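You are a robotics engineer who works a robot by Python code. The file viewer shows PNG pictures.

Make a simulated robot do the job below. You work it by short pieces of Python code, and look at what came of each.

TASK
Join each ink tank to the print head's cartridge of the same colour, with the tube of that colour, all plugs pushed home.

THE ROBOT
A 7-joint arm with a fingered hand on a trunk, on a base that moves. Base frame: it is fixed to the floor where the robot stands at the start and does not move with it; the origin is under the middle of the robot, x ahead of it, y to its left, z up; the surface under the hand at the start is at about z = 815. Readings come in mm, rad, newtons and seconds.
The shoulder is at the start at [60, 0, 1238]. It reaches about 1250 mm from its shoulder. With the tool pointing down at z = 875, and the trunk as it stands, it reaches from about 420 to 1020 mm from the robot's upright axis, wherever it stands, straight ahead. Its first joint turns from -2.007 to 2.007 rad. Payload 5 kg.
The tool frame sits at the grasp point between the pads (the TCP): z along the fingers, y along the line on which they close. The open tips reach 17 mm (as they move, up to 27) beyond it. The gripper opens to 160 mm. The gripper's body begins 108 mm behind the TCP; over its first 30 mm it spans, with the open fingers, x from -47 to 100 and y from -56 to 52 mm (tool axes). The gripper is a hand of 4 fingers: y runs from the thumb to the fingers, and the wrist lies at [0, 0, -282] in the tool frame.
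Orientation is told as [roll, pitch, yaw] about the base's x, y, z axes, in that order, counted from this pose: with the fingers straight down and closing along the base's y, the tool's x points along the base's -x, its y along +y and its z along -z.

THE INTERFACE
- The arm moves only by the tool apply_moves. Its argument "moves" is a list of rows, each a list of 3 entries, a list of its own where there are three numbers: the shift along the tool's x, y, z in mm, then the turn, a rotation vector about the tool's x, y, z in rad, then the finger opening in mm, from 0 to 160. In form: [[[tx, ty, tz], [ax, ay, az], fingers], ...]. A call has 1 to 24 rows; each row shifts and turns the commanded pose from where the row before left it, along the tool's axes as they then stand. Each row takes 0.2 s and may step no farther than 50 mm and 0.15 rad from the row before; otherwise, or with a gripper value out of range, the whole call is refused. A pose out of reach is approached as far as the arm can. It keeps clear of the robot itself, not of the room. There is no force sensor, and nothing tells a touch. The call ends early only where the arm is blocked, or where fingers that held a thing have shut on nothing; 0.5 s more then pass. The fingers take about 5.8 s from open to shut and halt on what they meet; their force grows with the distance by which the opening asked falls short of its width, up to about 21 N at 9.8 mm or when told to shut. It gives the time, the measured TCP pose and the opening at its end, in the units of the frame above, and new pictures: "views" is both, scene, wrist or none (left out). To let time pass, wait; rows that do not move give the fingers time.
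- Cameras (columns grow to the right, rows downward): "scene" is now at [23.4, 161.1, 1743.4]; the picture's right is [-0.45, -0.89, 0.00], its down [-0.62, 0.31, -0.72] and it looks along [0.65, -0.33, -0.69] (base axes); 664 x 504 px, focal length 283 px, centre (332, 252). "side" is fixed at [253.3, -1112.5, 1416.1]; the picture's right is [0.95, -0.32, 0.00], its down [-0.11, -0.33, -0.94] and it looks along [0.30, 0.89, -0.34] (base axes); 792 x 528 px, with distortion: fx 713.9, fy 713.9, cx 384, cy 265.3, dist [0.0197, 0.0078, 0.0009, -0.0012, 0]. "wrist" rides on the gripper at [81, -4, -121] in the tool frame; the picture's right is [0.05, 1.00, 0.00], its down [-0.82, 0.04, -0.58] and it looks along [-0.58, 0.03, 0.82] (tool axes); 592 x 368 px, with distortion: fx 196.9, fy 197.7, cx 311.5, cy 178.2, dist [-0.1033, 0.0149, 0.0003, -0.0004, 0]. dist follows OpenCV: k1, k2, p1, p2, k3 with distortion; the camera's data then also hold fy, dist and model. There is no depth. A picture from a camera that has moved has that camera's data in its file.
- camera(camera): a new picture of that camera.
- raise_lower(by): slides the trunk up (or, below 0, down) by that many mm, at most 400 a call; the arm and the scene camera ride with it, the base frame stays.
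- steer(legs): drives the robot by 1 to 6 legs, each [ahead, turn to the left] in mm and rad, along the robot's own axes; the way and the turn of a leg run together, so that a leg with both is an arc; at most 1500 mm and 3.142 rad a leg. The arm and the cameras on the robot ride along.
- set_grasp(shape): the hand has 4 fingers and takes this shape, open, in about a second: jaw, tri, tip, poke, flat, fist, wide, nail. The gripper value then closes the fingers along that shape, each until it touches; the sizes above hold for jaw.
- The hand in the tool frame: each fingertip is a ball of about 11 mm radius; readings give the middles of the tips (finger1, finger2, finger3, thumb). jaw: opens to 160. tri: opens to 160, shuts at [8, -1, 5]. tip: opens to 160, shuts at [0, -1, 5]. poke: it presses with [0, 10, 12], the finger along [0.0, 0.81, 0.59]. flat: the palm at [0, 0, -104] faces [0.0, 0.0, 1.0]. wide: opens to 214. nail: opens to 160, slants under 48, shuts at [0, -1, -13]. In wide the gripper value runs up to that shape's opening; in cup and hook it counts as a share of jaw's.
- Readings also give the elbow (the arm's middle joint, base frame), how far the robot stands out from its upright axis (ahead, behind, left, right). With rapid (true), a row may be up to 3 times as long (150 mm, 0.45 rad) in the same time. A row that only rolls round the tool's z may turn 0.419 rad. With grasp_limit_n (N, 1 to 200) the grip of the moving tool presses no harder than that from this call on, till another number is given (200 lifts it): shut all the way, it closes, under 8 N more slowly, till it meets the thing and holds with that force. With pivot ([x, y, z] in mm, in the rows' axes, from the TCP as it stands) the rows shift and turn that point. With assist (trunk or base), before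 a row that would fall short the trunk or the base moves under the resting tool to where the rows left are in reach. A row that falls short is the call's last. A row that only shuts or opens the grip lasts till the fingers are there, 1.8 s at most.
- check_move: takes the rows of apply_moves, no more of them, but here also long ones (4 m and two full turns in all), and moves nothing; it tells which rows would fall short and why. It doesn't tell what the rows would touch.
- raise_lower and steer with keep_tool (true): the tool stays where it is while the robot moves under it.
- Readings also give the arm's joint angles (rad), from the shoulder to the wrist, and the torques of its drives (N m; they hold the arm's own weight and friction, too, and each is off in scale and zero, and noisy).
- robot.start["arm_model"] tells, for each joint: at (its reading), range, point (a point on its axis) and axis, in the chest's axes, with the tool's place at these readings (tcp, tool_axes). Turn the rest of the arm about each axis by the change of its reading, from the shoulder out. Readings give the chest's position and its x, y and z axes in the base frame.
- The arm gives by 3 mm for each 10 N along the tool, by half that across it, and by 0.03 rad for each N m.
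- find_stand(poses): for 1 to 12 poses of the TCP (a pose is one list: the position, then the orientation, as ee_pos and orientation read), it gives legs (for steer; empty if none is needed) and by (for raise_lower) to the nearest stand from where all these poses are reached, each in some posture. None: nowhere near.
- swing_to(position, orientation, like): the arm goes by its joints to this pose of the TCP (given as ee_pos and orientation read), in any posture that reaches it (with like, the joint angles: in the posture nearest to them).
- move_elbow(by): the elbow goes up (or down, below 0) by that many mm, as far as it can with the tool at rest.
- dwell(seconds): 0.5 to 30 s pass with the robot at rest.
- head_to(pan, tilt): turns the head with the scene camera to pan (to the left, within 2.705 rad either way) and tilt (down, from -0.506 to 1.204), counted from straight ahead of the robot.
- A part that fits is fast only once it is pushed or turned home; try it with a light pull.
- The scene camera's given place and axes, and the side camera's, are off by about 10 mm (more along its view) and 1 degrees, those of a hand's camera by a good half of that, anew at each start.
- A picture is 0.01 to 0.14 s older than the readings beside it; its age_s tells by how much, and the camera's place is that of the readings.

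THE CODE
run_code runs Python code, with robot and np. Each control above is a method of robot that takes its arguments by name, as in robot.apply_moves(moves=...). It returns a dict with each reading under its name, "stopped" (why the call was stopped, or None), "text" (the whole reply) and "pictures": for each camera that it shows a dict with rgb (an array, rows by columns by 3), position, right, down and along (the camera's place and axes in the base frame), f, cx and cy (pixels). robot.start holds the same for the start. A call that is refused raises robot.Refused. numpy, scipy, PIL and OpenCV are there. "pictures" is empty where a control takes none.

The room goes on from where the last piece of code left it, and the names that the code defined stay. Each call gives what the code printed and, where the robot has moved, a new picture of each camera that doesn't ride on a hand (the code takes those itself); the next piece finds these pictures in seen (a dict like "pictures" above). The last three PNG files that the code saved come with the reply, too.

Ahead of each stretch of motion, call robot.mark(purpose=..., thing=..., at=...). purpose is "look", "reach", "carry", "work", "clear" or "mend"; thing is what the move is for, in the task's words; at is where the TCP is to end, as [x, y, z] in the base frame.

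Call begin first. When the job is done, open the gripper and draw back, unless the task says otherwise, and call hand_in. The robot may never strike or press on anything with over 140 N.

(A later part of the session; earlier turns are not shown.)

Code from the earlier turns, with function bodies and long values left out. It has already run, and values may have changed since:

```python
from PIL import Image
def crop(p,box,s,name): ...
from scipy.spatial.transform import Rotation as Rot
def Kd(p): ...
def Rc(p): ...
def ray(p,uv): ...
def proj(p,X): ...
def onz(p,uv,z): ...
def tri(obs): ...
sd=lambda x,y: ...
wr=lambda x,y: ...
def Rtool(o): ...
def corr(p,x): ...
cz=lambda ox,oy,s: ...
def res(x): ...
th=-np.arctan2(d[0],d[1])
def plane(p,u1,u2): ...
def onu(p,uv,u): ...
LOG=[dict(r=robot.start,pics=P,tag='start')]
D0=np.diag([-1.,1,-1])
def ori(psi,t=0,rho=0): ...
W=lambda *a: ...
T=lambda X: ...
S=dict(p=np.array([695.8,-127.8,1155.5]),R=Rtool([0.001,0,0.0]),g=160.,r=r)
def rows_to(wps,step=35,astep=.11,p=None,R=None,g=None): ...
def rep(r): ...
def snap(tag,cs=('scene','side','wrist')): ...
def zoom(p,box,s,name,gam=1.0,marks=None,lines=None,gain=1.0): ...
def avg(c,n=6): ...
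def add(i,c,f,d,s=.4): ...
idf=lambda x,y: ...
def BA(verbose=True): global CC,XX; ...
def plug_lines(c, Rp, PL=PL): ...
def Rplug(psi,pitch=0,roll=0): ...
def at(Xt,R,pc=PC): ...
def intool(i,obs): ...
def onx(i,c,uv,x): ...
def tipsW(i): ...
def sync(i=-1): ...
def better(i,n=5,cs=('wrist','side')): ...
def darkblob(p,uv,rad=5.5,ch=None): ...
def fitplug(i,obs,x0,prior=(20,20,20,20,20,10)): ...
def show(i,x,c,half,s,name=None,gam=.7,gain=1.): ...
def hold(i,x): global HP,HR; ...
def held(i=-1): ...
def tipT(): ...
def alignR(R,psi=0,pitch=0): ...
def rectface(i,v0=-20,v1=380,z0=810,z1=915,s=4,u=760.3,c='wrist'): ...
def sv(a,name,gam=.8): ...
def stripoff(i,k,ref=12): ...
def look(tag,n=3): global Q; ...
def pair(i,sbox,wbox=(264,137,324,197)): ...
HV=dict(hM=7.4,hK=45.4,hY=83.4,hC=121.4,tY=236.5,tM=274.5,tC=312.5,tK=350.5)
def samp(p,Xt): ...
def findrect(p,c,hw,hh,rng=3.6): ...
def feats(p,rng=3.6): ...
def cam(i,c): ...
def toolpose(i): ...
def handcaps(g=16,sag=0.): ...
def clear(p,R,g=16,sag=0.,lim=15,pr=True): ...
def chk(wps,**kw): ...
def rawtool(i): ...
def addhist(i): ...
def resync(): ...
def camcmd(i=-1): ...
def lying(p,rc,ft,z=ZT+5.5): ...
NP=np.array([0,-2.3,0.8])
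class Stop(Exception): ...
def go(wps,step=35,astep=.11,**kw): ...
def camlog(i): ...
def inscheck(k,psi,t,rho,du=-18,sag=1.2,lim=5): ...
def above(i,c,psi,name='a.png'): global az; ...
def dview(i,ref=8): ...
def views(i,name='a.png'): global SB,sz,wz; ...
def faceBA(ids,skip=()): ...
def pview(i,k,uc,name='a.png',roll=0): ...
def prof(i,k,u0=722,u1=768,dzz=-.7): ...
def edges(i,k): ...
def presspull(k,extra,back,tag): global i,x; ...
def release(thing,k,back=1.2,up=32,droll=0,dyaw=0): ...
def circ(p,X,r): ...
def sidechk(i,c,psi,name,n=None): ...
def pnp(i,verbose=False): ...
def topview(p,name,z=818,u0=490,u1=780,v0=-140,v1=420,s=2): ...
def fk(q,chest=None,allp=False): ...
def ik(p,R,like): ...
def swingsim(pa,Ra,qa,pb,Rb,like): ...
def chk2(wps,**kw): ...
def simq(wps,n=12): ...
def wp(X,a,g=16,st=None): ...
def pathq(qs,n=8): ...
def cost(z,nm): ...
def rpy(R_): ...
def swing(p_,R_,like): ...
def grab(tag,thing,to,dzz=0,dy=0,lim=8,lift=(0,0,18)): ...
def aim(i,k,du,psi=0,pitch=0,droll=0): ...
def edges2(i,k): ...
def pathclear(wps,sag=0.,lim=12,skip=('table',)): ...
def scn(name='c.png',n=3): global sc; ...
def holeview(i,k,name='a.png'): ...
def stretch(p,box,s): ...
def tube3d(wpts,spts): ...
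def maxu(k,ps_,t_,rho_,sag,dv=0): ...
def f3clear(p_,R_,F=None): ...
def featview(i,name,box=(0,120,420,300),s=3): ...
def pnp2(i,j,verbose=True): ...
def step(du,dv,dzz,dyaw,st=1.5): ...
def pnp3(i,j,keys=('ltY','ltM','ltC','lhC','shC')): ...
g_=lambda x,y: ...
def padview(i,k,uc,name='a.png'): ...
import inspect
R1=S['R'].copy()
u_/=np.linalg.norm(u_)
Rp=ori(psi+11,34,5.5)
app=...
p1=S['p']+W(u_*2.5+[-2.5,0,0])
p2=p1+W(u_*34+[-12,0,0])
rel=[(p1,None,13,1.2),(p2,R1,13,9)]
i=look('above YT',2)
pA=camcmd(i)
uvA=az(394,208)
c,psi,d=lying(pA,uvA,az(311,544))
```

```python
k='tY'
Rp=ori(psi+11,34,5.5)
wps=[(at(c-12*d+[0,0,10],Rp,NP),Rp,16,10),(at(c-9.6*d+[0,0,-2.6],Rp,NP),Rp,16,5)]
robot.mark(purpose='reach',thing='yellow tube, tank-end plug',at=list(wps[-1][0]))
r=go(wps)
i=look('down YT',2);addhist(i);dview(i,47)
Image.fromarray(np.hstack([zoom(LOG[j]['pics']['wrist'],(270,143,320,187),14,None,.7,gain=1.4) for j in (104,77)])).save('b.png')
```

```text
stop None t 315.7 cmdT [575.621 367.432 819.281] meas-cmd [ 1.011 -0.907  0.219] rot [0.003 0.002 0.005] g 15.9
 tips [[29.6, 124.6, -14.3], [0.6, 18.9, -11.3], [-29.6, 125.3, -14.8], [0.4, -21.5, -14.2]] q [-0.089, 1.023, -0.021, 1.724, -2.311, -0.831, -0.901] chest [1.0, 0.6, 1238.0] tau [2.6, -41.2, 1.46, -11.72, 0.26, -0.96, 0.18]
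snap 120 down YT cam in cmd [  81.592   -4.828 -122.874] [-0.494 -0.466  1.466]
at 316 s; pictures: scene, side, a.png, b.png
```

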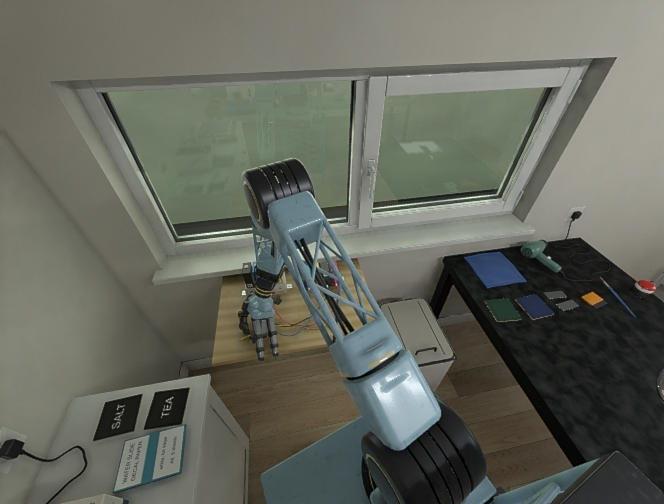

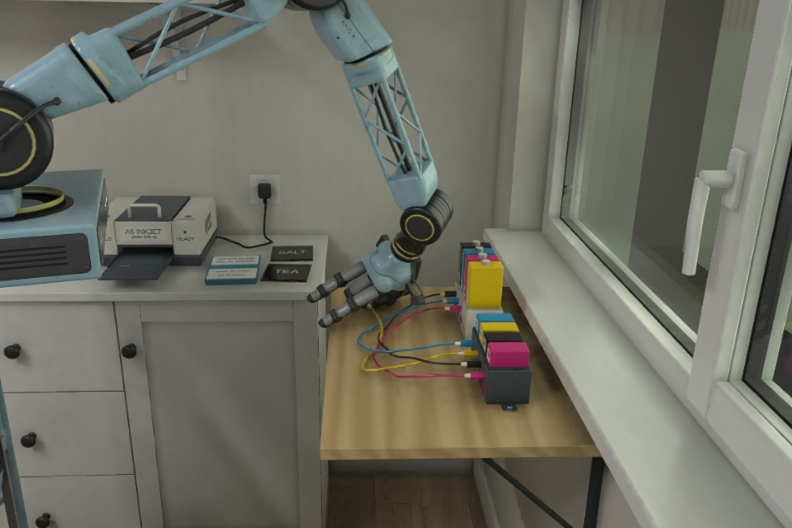

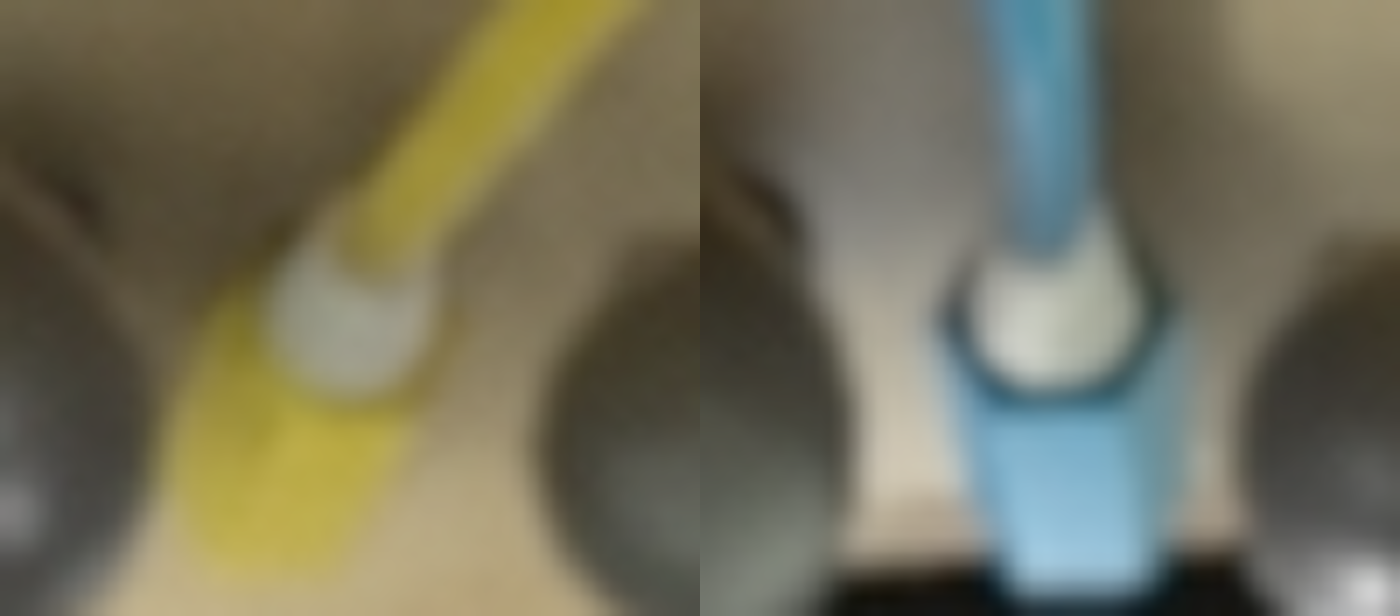

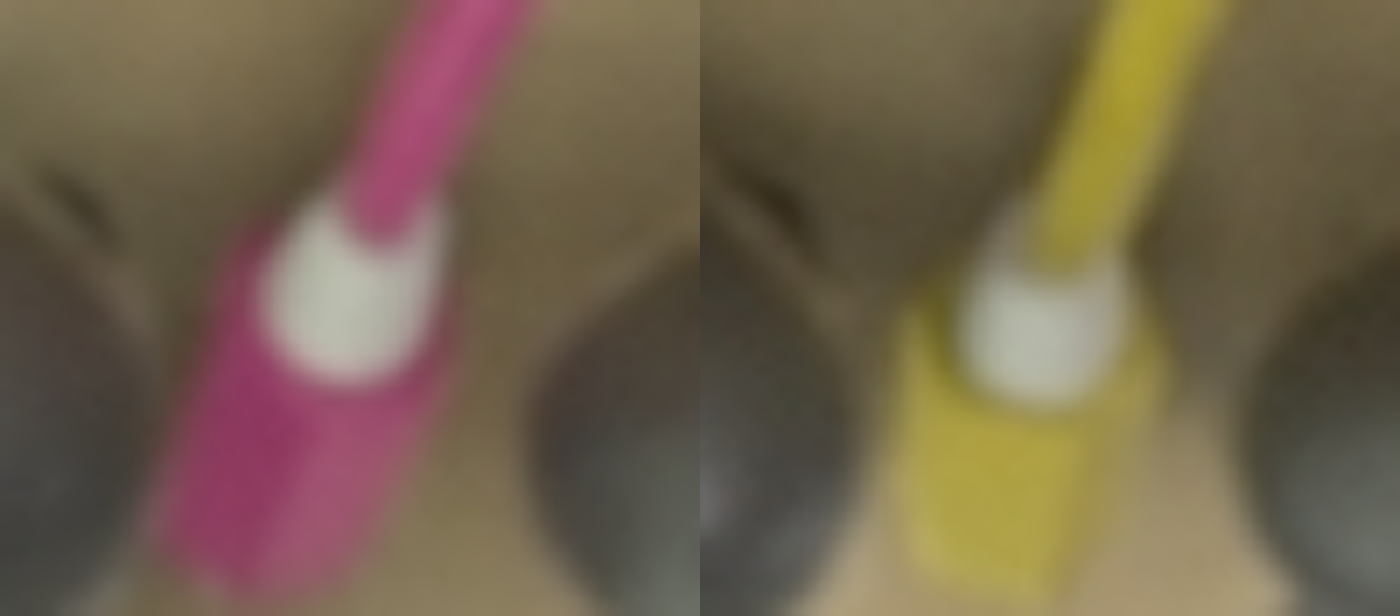

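```python
grab('YT','yellow tube, tank-end plug',[738,HV['tY'],853],-0.6,-0.3,lim=8,lift=(0,-2,18))
```

```text
stop None t 317.5 cmdT [575.871 367.595 818.681] meas-cmd [-1.204 -1.117  3.019] rot [-0.001  0.007  0.   ] g 4.7
 tips [[29.9, 114.6, -6.7], [0.0, 12.1, -12.2], [-29.9, 107.3, -1.9], [-0.5, -15.8, -14.3]] q [-0.093, 1.023, -0.024, 1.724, -2.314, -0.834, -0.894] chest [0.6, 0.4, 1238.1] tau [3.44, -39.06, 0.72, -13.42, 0.35, -0.01, -0.04]
snap 121 shutYT cam in cmd [  81.324   -3.379 -122.645] [-0.497 -0.464  1.471]
stop stopped in row 4: the held thing left the tool; the commanded pose is now the measured one t 318.7 cmdT [576.632 366.525 837.9  ] meas-cmd [0. 0. 0.] rot [0. 0. 0.] g 0.0
 tips [[30.2, 97.2, 4.5], [-0.1, 8.3, -12.9], [-29.5, 94.9, 4.2], [-0.4, -11.4, -14.6]] q [-0.093, 0.993, -0.028, 1.738, -2.316, -0.846, -0.89] chest [1.1, 0.6, 1238.0] tau [3.25, -41.85, 1.72, -12.12, 0.23, -1.12, 0.18]
Traceback (most recent call last):
  File "code182", line 2, in <module>
    grab('YT','yellow tube, tank-end plug',[738,HV['tY'],853],-0.6,-0.3,lim=8,lift=(0,-2,18))
    ~~~~^^^^^^^^^^^^^^^^^^^^^^^^^^^^^^^^^^^^^^^^^^^^^^^^^^^^^^^^^^^^^^^^^^^^^^^^^^^^^^^^^^^^^
  File "code128", line 6, in grab
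    r=go([(S['p']+W(*lift),None,0,6)])
  File "code60", line 8, in go
    S.update(p=np.array(r['ee_pos']),R=Rtool(r['orientation']),g=g,r=r);HIST.clear();rep(r);raise Stop(r['stopped'])
                                                                                            ^^^^^^^^^^^^^^^^^^^^^^^^
Stop: stopped in row 4: the held thing left the tool; the commanded pose is now the measured one
at 319 s; pictures: scene, side
```

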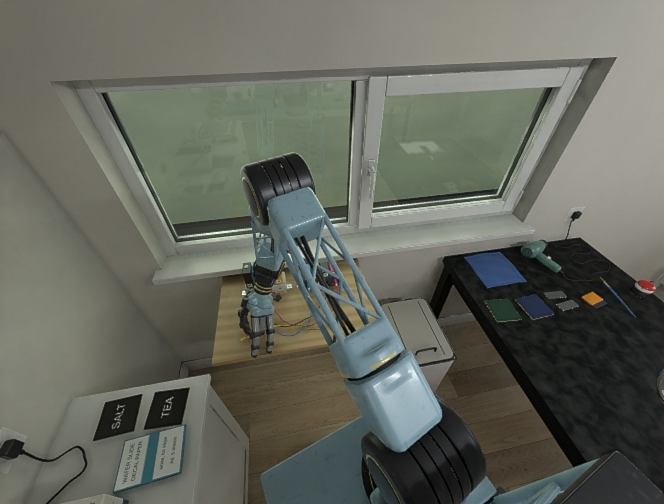

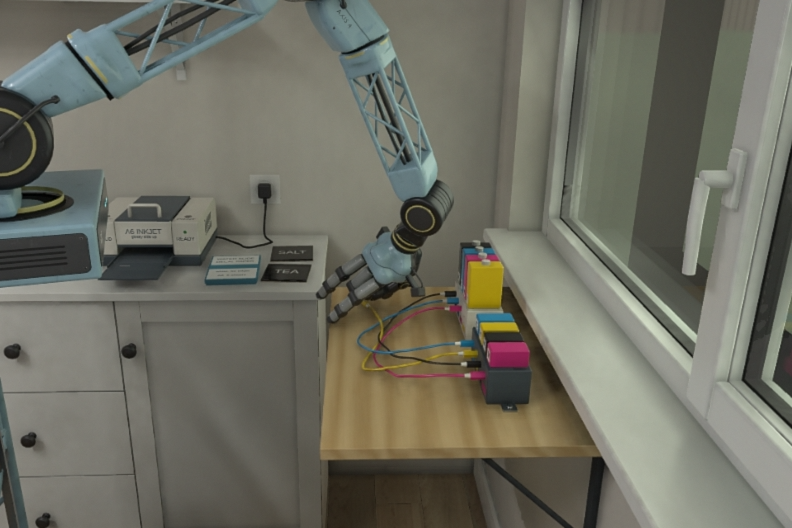

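```python
i=look('slipYT',4)
Image.fromarray(zoom(LOG[i]['pics']['wrist'],(220,70,380,210),7,None,.6,gain=1.3)).save('b.png')
Image.fromarray(np.vstack([np.hstack([zoom(LOG[j]['pics']['wrist'],(270,143,320,187),10,None,.7,gain=1.4) for j in js]) for js in ((121,105,78),(94,84,62))])).save('a.png')
for j in (121,105,78,94,84,62): print(j,LOG[j]['tag'],T(np.array(LOG[j]['r']['ee_pos'])-LOG[j]['p']),T(LOG[j]['p']+LOG[j]['R']@NP),LOG[j]['r'].get('joint torques'))
print(LOG[121]['r'].keys())
```

```text
snap 122 slipYT cam in cmd [  81.389   -3.284 -119.253] [-0.49  -0.467  1.466]
121 shutYT [-1.204 -1.117  3.019] [577.493 369.184 817.8  ] [3.44, -39.06, 0.72, -13.42, 0.35, -0.01, -0.04]
105 shutML [0.078 0.951 0.878] [684.796 285.91  817.2  ] [3.05, -39.81, 3.88, -10.92, 0.0, -0.16, -0.07]
78 shutYL [1.001 1.638 1.212] [646.489 284.075 818.2  ] [1.91, -37.59, 15.92, -7.43, 0.26, -1.02, -0.03]
94 shutMR [-0.811  1.046  1.944] [678.136 -89.297 817.4  ] [2.83, -37.08, 2.18, -9.76, -0.17, -0.68, 0.01]
84 shutKR [ 2.243 -0.001  1.004] [539.658  -7.127 817.7  ] [3.38, -32.83, 5.13, -3.55, 0.3, -0.6, 0.11]
62 shutYR [1.109 0.232 1.076] [607.466 -39.081 817.6  ] [3.29, -35.92, -2.76, -7.11, -0.42, -0.88, -0.06]
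dict_keys(['stopped', 'text', 'time_s', 'ee_pos', 'orientation', 'gripper_width', 'shape', 'fingertips', 'joint angles', 'joint torques', 'elbow', "joints allow a turn about the tool's z of", 'trunk travel left (down, up)', 'robot x, y, heading', 'stands out', 'chest position', 'chest axes', 'head pan, tilt', 'pictures'])
at 319 s; pictures: b.png, a.png
```

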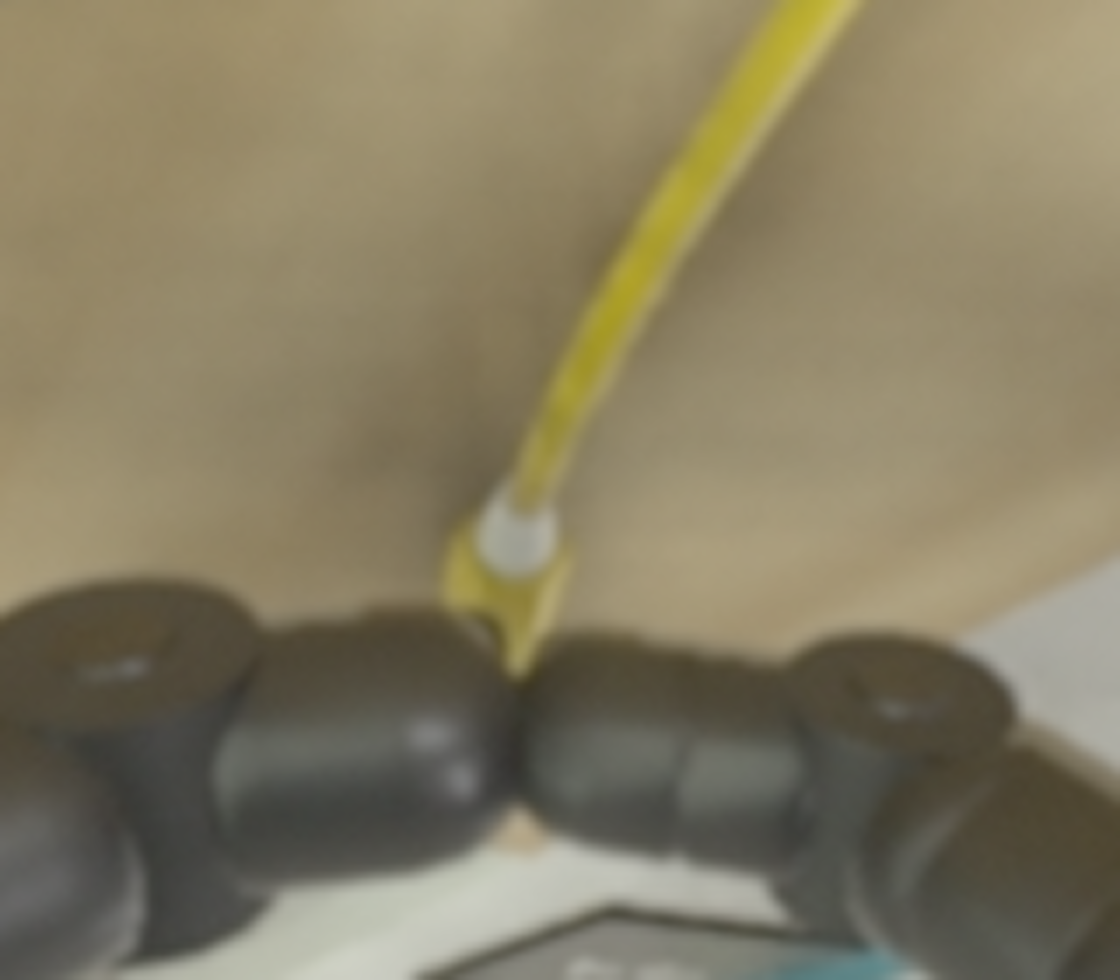

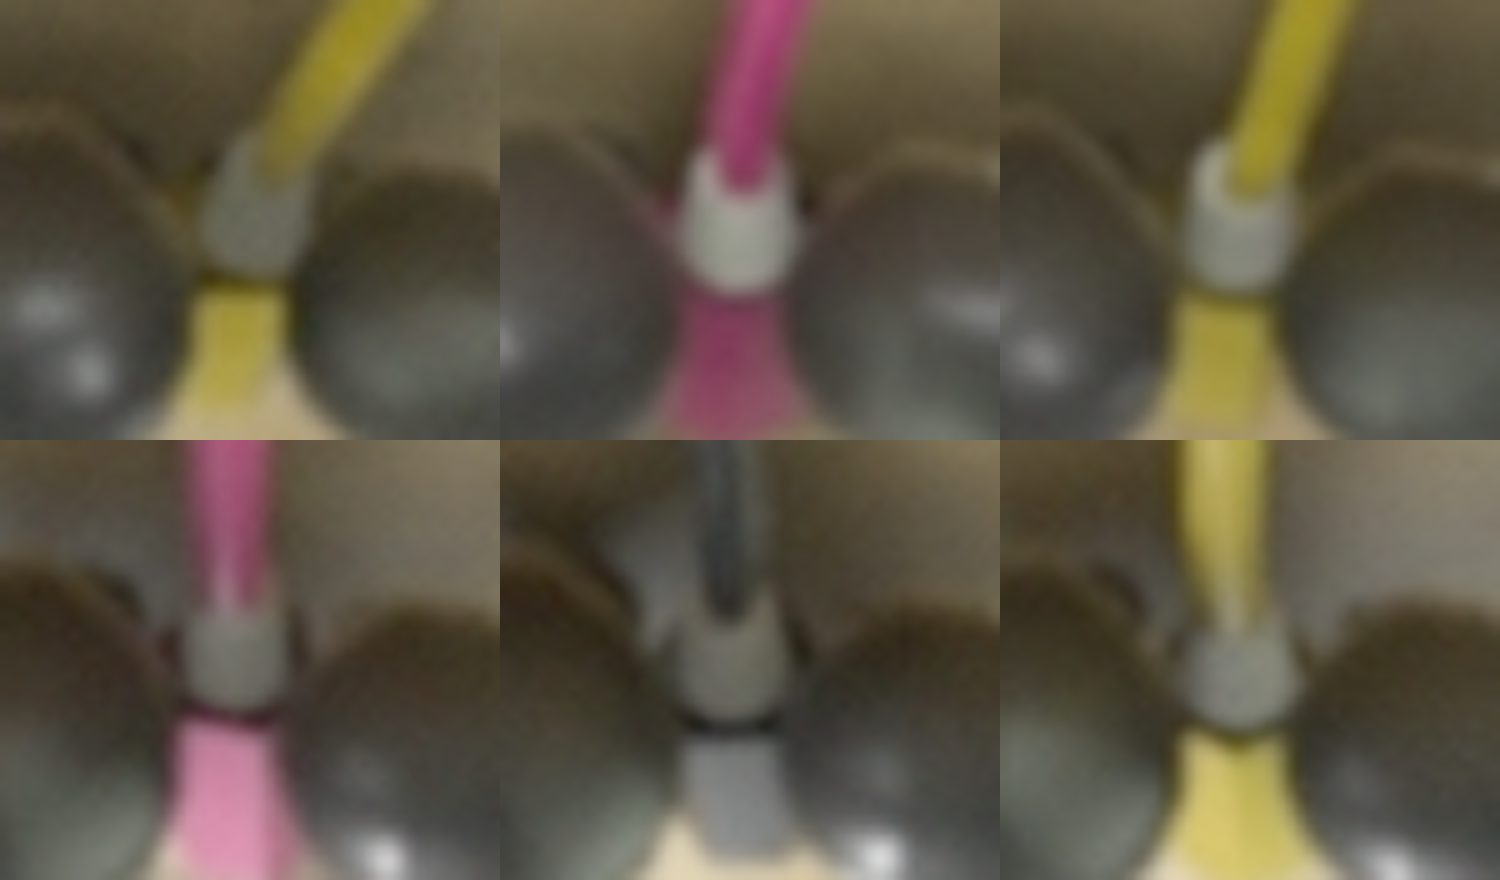

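```python
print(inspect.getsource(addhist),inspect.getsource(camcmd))
addhist(122)
robot.mark(purpose='mend',thing='yellow tube, tank-end plug',at=list(at(c-9.6*d+[0,0,-4],Rp,NP)))
r=go([(S['p']+W(*(-1.5*d)),None,16,.4)])
i=look('reopen YT',3);addhist(i);resync();above(i,c,psi)
```

```text
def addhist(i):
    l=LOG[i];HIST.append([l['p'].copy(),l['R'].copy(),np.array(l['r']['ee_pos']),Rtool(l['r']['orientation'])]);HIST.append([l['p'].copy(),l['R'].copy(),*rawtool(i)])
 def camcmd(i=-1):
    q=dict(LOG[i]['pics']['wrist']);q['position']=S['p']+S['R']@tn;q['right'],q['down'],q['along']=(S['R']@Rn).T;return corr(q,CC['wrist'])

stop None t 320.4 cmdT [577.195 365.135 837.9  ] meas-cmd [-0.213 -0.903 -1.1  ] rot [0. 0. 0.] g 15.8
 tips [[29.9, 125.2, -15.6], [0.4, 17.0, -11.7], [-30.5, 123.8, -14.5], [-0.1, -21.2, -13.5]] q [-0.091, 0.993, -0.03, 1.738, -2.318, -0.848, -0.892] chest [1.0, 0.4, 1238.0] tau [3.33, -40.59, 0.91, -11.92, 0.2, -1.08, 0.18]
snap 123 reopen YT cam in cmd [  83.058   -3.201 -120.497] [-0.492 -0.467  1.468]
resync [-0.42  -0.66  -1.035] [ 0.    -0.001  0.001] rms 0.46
at 320 s; pictures: scene, side, a.png
```

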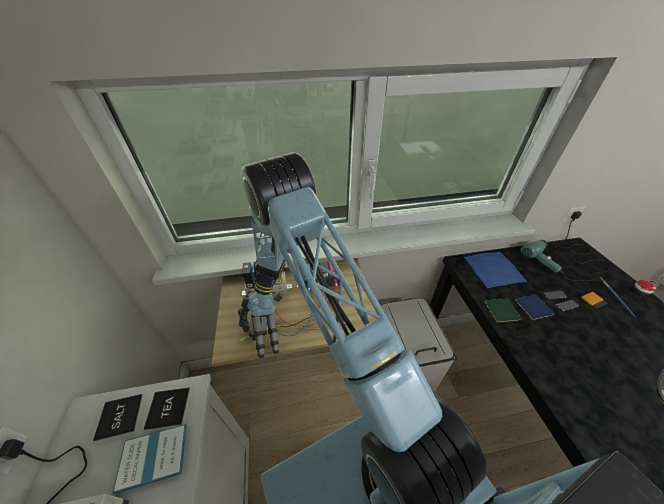

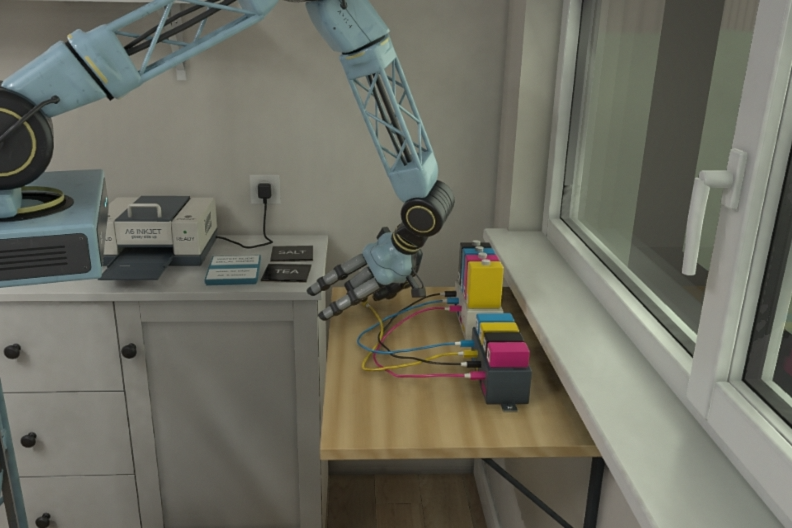

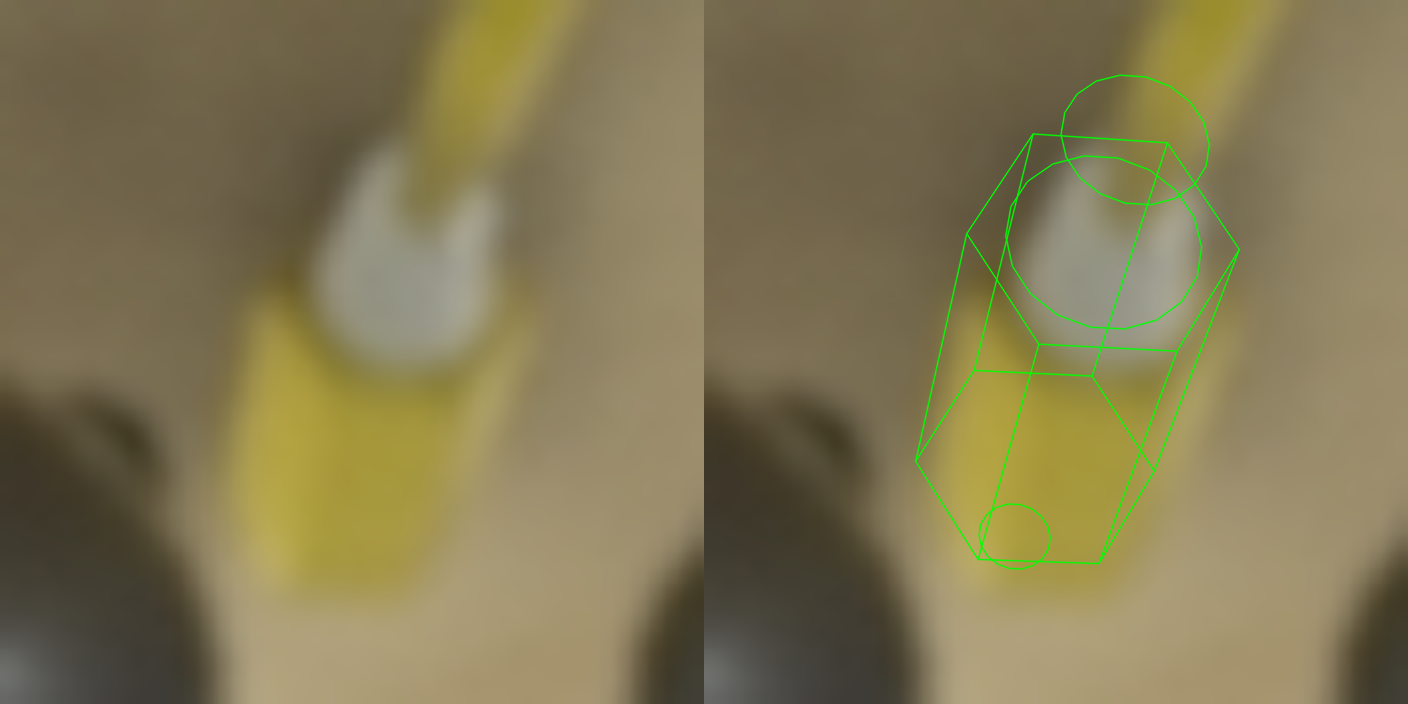

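```python
c_old,psi_old=c.copy(),psi
pA=camcmd(i);uvA=az(398,293);c,psi,d=lying(pA,uvA,az(345,603))
above(i,c,psi)
print(T(S['p']+S['R']@NP))
Image.fromarray(np.vstack([np.hstack([zoom(LOG[j]['pics']['wrist'],(270,143,320,187),10,None,.7,gain=1.4) for j in js]) for js in ((121,106,79),(95,85,63))])).save('b.png')
```

```text
lying [570.789 382.365 821.   ] 113.60600820330973 24.64327684598505
[578.387 366.073 835.983]
at 320 s; pictures: a.png, b.png
```

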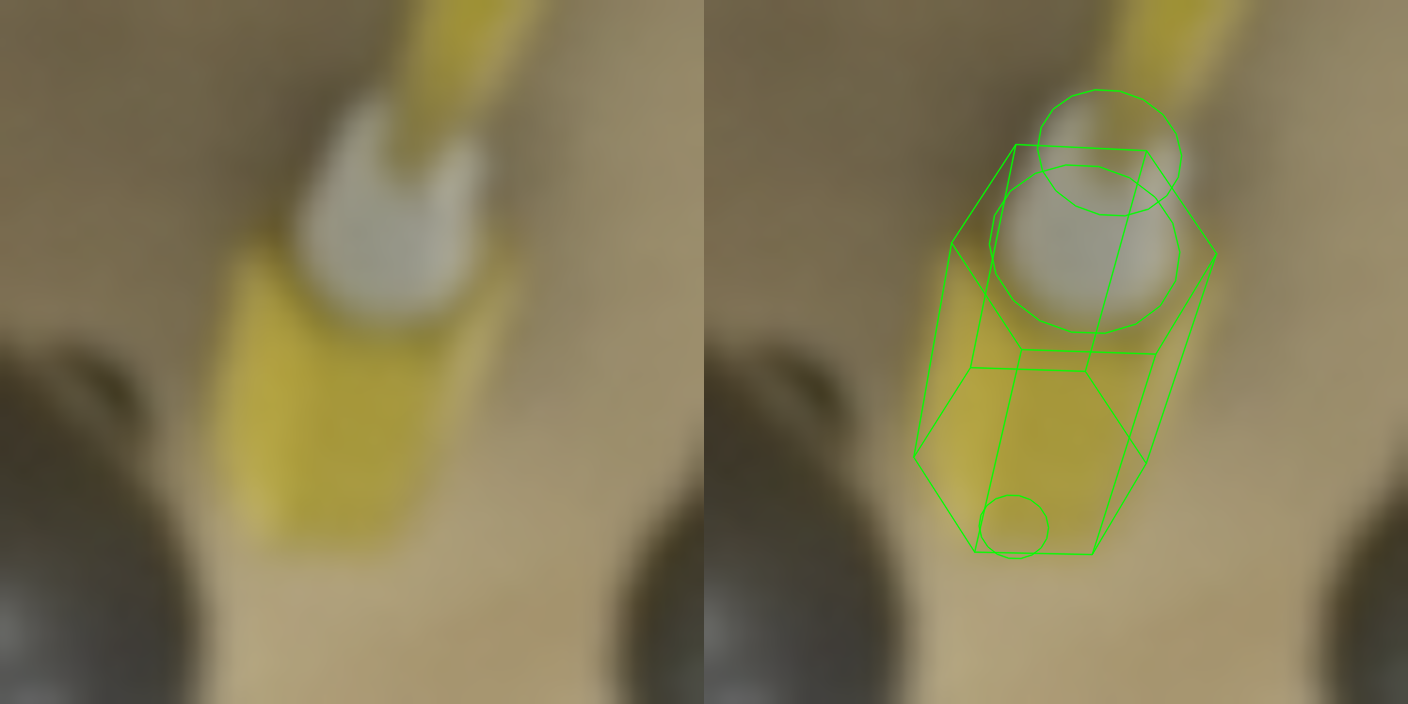

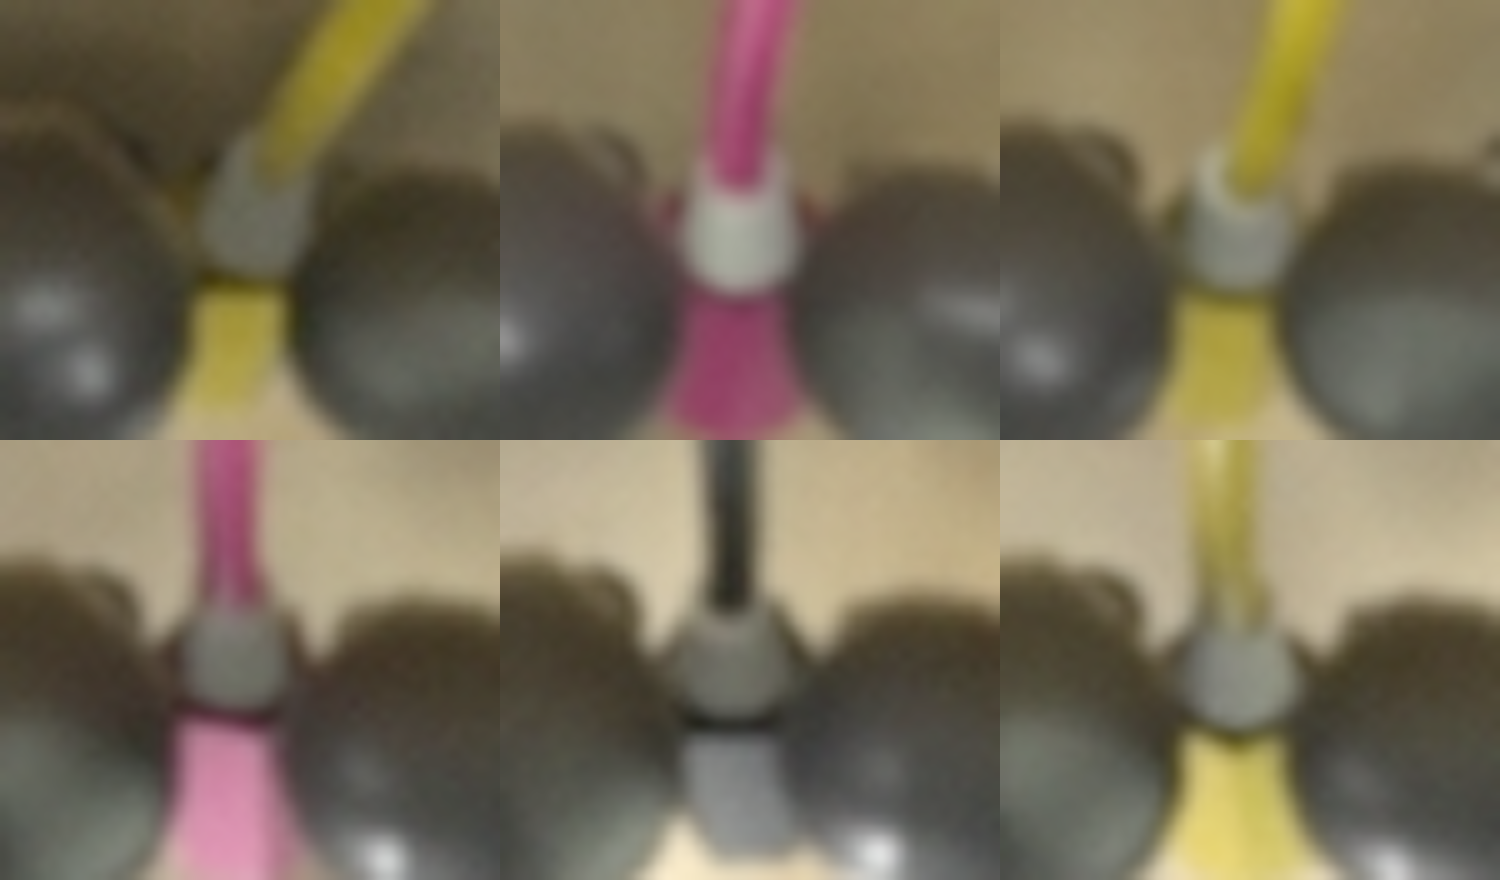

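```python
Rp=ori(psi+6,32,5.2)
wps=[(at(c-10.5*d+[0,0,6],Rp,NP),Rp,16,5),(at(c-9.6*d+[0,0,-2.8],Rp,NP),Rp,16,4.5)]
robot.mark(purpose='mend',thing='yellow tube, tank-end plug',at=list(wps[-1][0]))
r=go(wps)
i=look('down YT2',3);addhist(i);dview(i,77)
```

```text
stop None t 321.7 cmdT [572.905 372.099 819.084] meas-cmd [-1.211  1.431  0.316] rot [ 0.004 -0.001 -0.   ] g 15.8
 tips [[29.9, 125.2, -15.6], [0.4, 17.0, -11.7], [-30.5, 123.8, -14.5], [-0.1, -21.2, -13.5]] q [-0.106, 1.0, -0.021, 1.772, -2.262, -0.759, -0.885] chest [1.1, 0.5, 1238.0] tau [4.15, -41.03, 1.59, -10.69, 0.29, -0.74, 0.29]
snap 124 down YT2 cam in cmd [  80.994   -3.052 -119.632] [-0.49  -0.47   1.464]
at 322 s; pictures: scene, side, a.png
```

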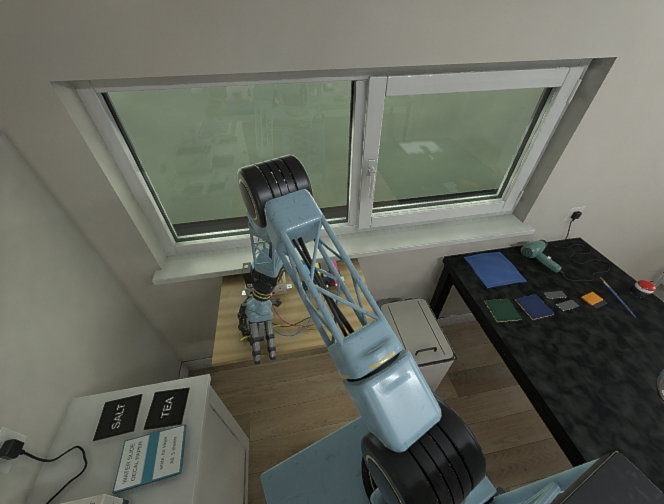

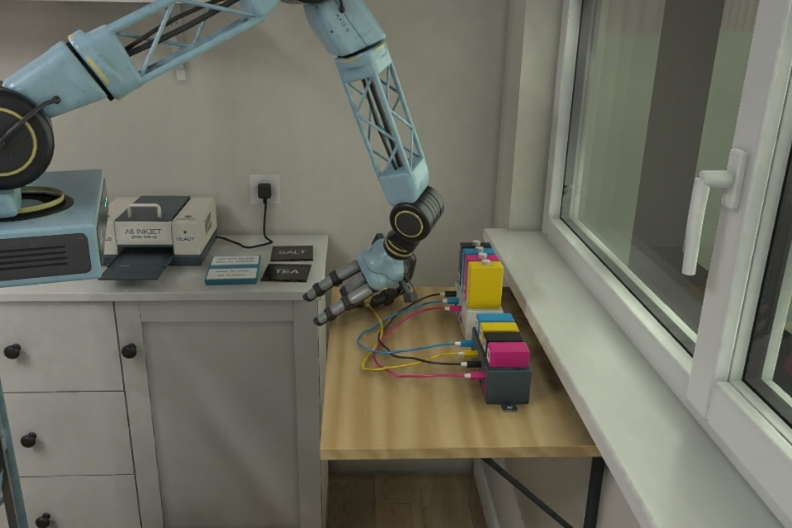

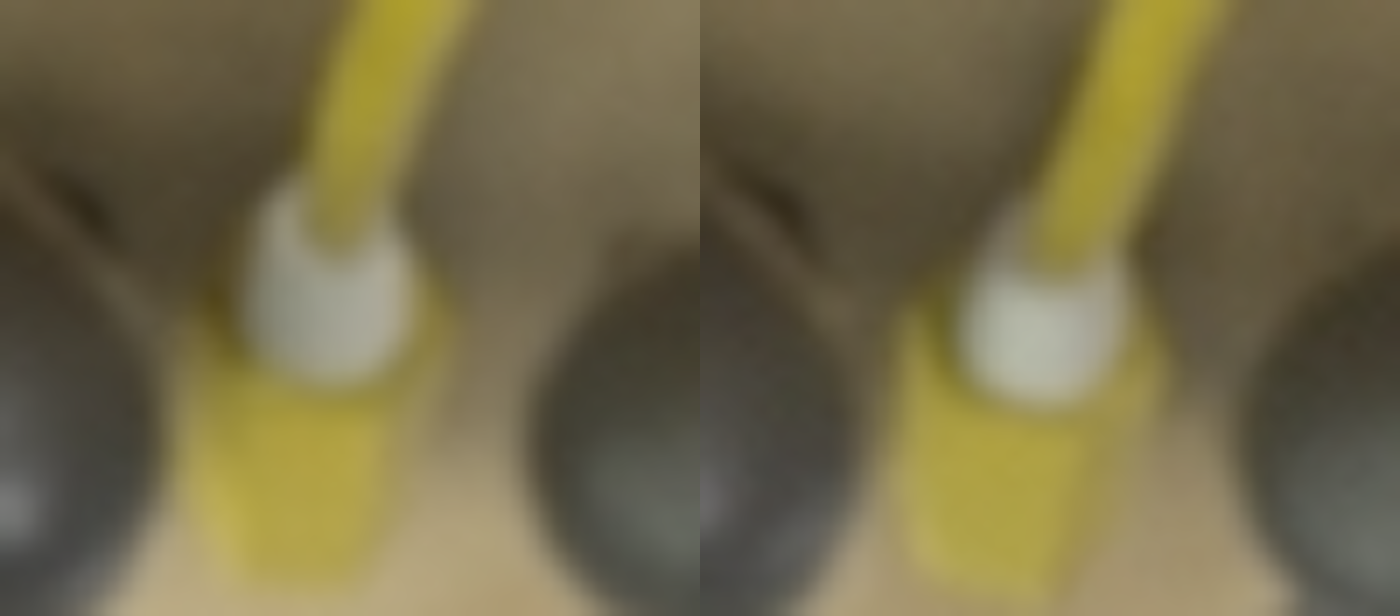

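```python
p=S['p']+[0,0,-1.4]-0.9*S['R'][:,1]*[1,1,0]+W(*(-.5*d))
r=go([(p,None,None),(p,None,0),(p,None,0)],grasp_limit_n=7)
i=look('shutYT2',3)
Image.fromarray(np.vstack([np.hstack([zoom(LOG[j]['pics']['wrist'],(270,143,320,187),10,None,.7,gain=1.4) for j in js]) for js in ((i,121,78),(94,84,62))])).save('a.png')
```

```text
stop None t 323.4 cmdT [573.885 372.083 817.684] meas-cmd [-0.472  0.902  0.816] rot [ 0.002 -0.003 -0.002] g 5.5
 tips [[30.2, 114.1, -6.0], [-0.1, 12.0, -12.2], [-30.3, 114.4, -6.5], [-0.3, -16.4, -14.1]] q [-0.106, 1.002, -0.023, 1.766, -2.262, -0.761, -0.883] chest [0.8, 0.5, 1238.0] tau [2.15, -40.17, 0.61, -11.61, 0.23, -0.84, 0.11]
snap 125 shutYT2 cam in cmd [  81.439   -2.713 -121.768] [-0.488 -0.47   1.467]
at 323 s; pictures: scene, side, a.png
```

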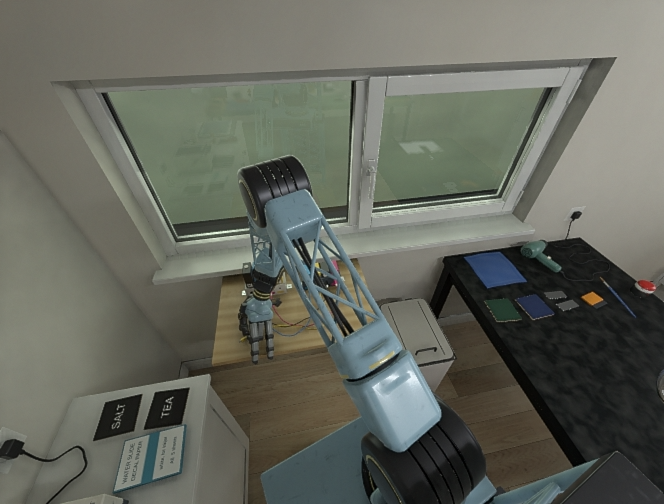

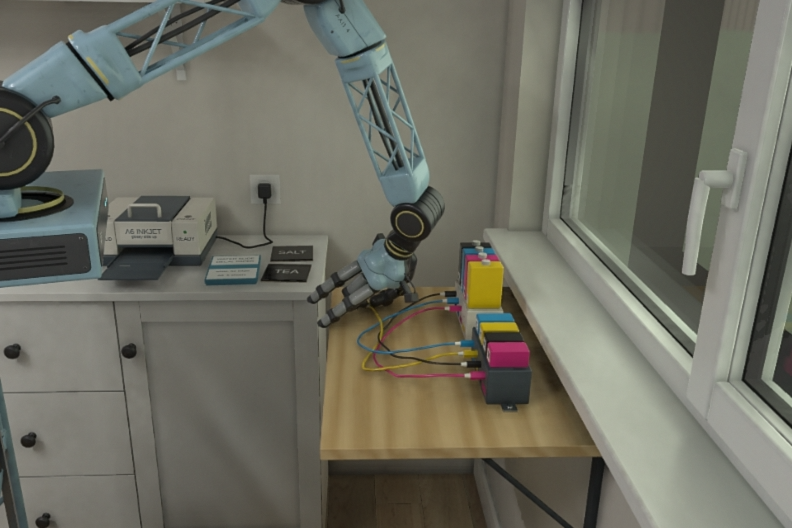

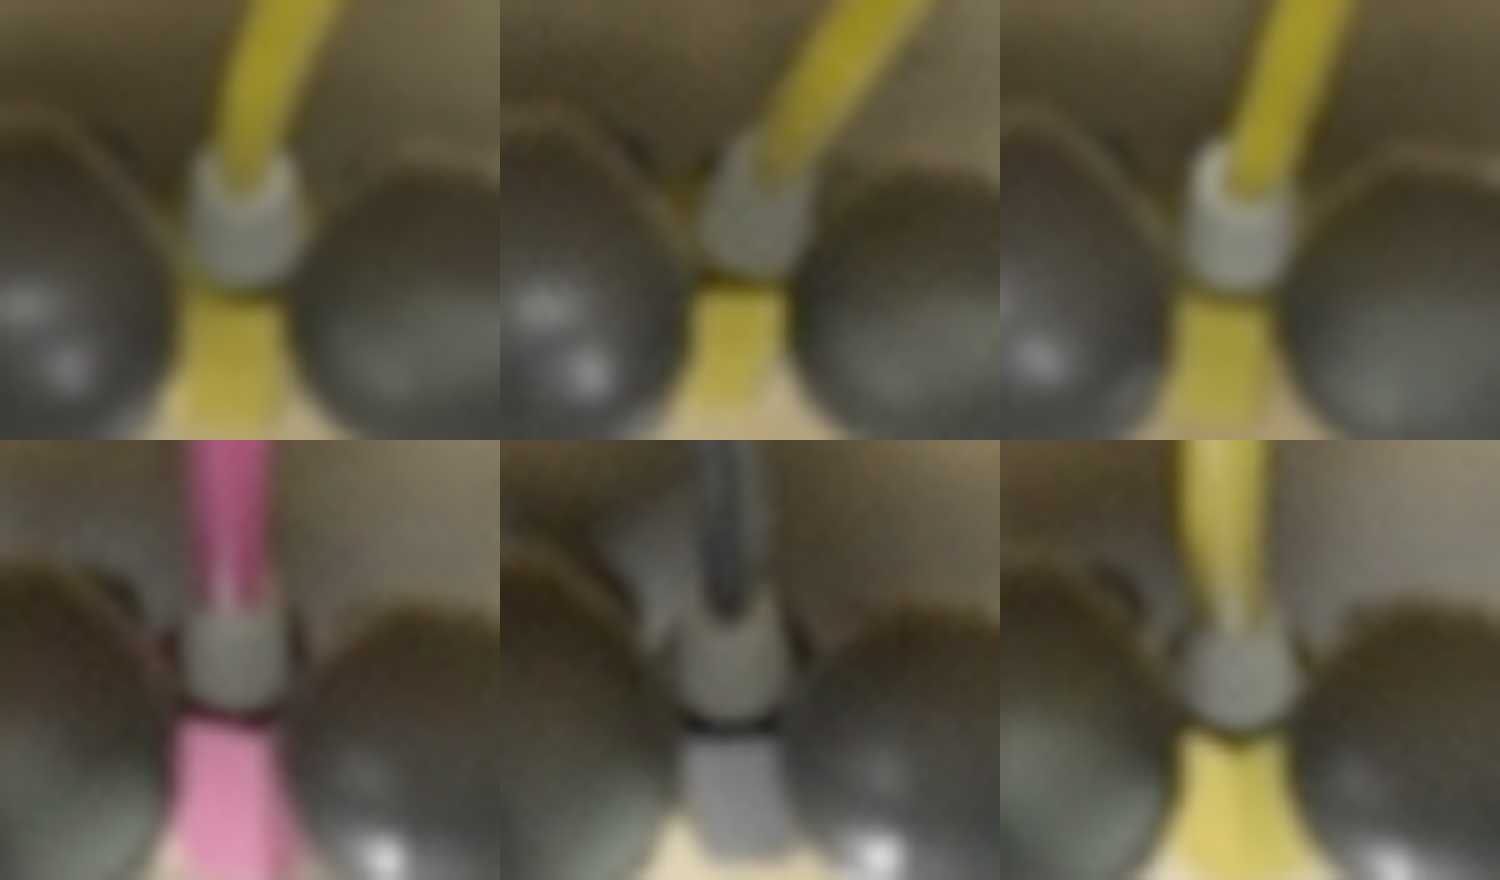

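```python
robot.mark(purpose='carry',thing='yellow tube, tank-end plug',at=list(W(738,HV['tY'],853)))
r=go([(S['p']+W(1,-2,18),None,0,6)])
i=look('liftYT2',3);dview(i-1,i)
car=[wp([600,345,872],(100,32,7),0,18),wp([645,290,884],(60,32,12),0,20),wp([690,245,878],(22,32,18),0,18),wp([713,234,852],(7,32,19),0,10)]
print(pathclear(car,1.45,14),chk2(car))
```

```text
stop None t 324.7 cmdT [574.885 370.083 835.684] meas-cmd [0.195 1.094 0.316] rot [ 0.002 -0.003 -0.002] g 4.1
 tips [[29.4, 98.9, 3.1], [0.3, 12.0, -11.2], [-29.9, 95.3, 4.1], [0.1, -16.6, -13.1]] q [-0.11, 0.972, -0.031, 1.778, -2.271, -0.778, -0.871] chest [1.0, 0.5, 1238.0] tau [4.07, -40.67, 2.2, -11.6, 0.33, -1.23, 0.23]
snap 126 liftYT2 cam in cmd [  81.231   -3.538 -120.898] [-0.488 -0.472  1.466]
[598. 344. 873.] {'table:f10': -1.2}
[643. 291. 885.] {}
[689. 247. 879.] {}
[712. 236. 853.] {'atC:f10': 8.1}
8.1 every row is in reach
at 325 s; pictures: scene, side, a.png
```

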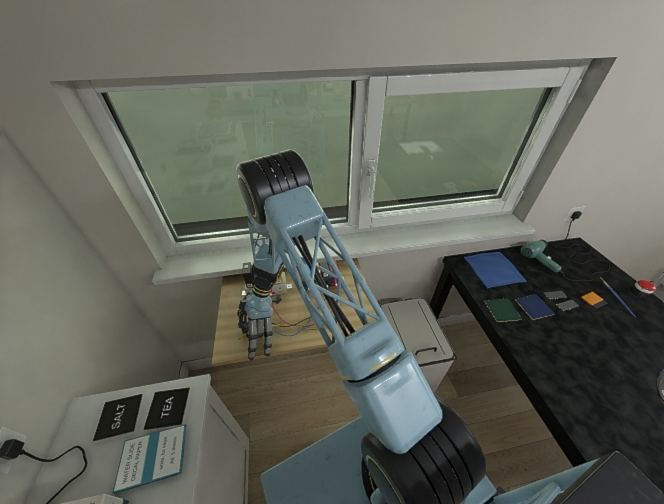

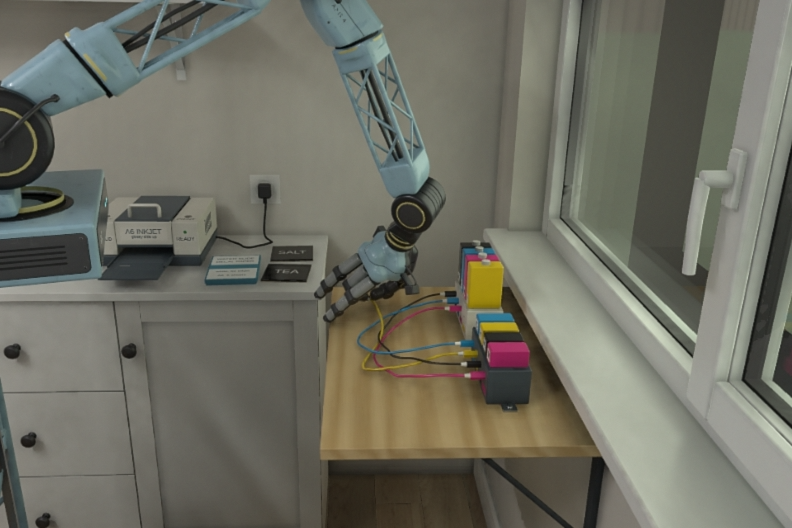

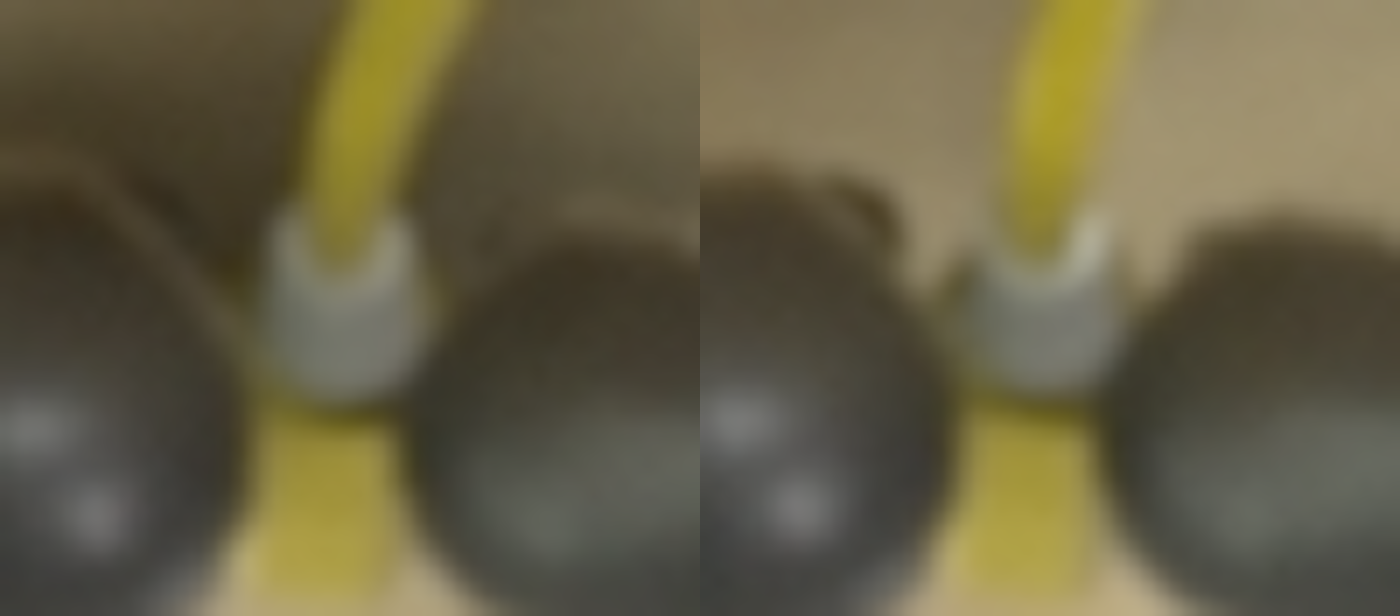

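```python
car=[wp([596,350,872],(104,32,7),0,15),wp([645,290,884],(60,32,12),0,20),wp([690,245,878],(22,32,18),0,18),wp([713,233.5,852],(7,32,19),0,10)]
r=go(car)
i=look('preYT',6);addhist(i);resync();pnp(i,True);holeview(i,k,'b.png');views(i)
for j in range(107,112):
    tp,tR=toolpose(j);e=Rot.from_matrix(Rot.from_euler('z',-th).as_matrix()@tR@D0.T).as_euler('ZXY',degrees=True);print(j,LOG[j]['tag'],e.round(1),T(tp+tR@NP).round(1),T(LOG[j]['p']+LOG[j]['R']@NP).round(1),edges2(j,'tM'),LOG[j]['r']['gripper_width'])
```

```text
stop None t 329.8 cmdT [712.341 235.388 853.39 ] meas-cmd [-0.315  0.064  0.21 ] rot [-0.001  0.002  0.001] g 4.2
 tips [[30.1, 94.0, 5.3], [0.3, 12.0, -11.2], [-30.3, 94.9, 3.9], [0.2, -16.3, -14.5]] q [-0.042, 0.873, -0.099, 2.1, -0.559, -0.518, -0.731] chest [0.7, 0.4, 1238.0] tau [3.02, -37.08, -1.53, -10.38, 0.02, -1.62, 0.25]
snap 127 preYT cam in cmd [  80.338   -5.273 -122.442] [-0.488 -0.464  1.467]
resync [-0.362  0.045  0.008] [ 0. -0.  0.] rms 0.58
pnp 127 6 rms px 0.24 cam [589.151 206.178 915.695] [ 1.725 -0.326  0.113 -0.005  0.001 -0.002]
{'lhK': [-0.09, 0.06], 'ltY': [-0.13, -0.05], 'ltM': [-0.17, 0.06], 'stC': [0.18, -0.04], 'stK': [-0.02, -0.09], 'shC': [0.76, 0.01]}
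NP [712.826 233.755 853.493] cmd [712.638 233.546 852.007]
107 preMT [  5.9  14.8 -30.3] [714.8 271.6 853.9] [713.  271.5 852. ] [723.7, 736.8, 761.55] 4.8
108 pushMT1 [  6.4  15.  -27.5] [730.4 272.8 852.4] [729.8 272.9 850.9] [728.15, 734.1, 759.95] 4.5
109 pushMT2 [  8.9  14.7 -27.3] [734.2 272.4 853.8] [735.8 273.9 851.8] [729.95, 736.3, 756.05] 3.4
110 pushMT3 [ 11.5  14.6 -26.9] [743.  272.8 853.9] [743.6 275.9 852.2] [727.75, 733.7, 756.75] 2.8
111 relMT1 [  4.5  21.9 -40.4] [725.3 276.6 856.9] [724.6 276.8 855.9] [723.75, 733.15, 756.65] 16.6
at 330 s; pictures: scene, side, b.png, a.png
```

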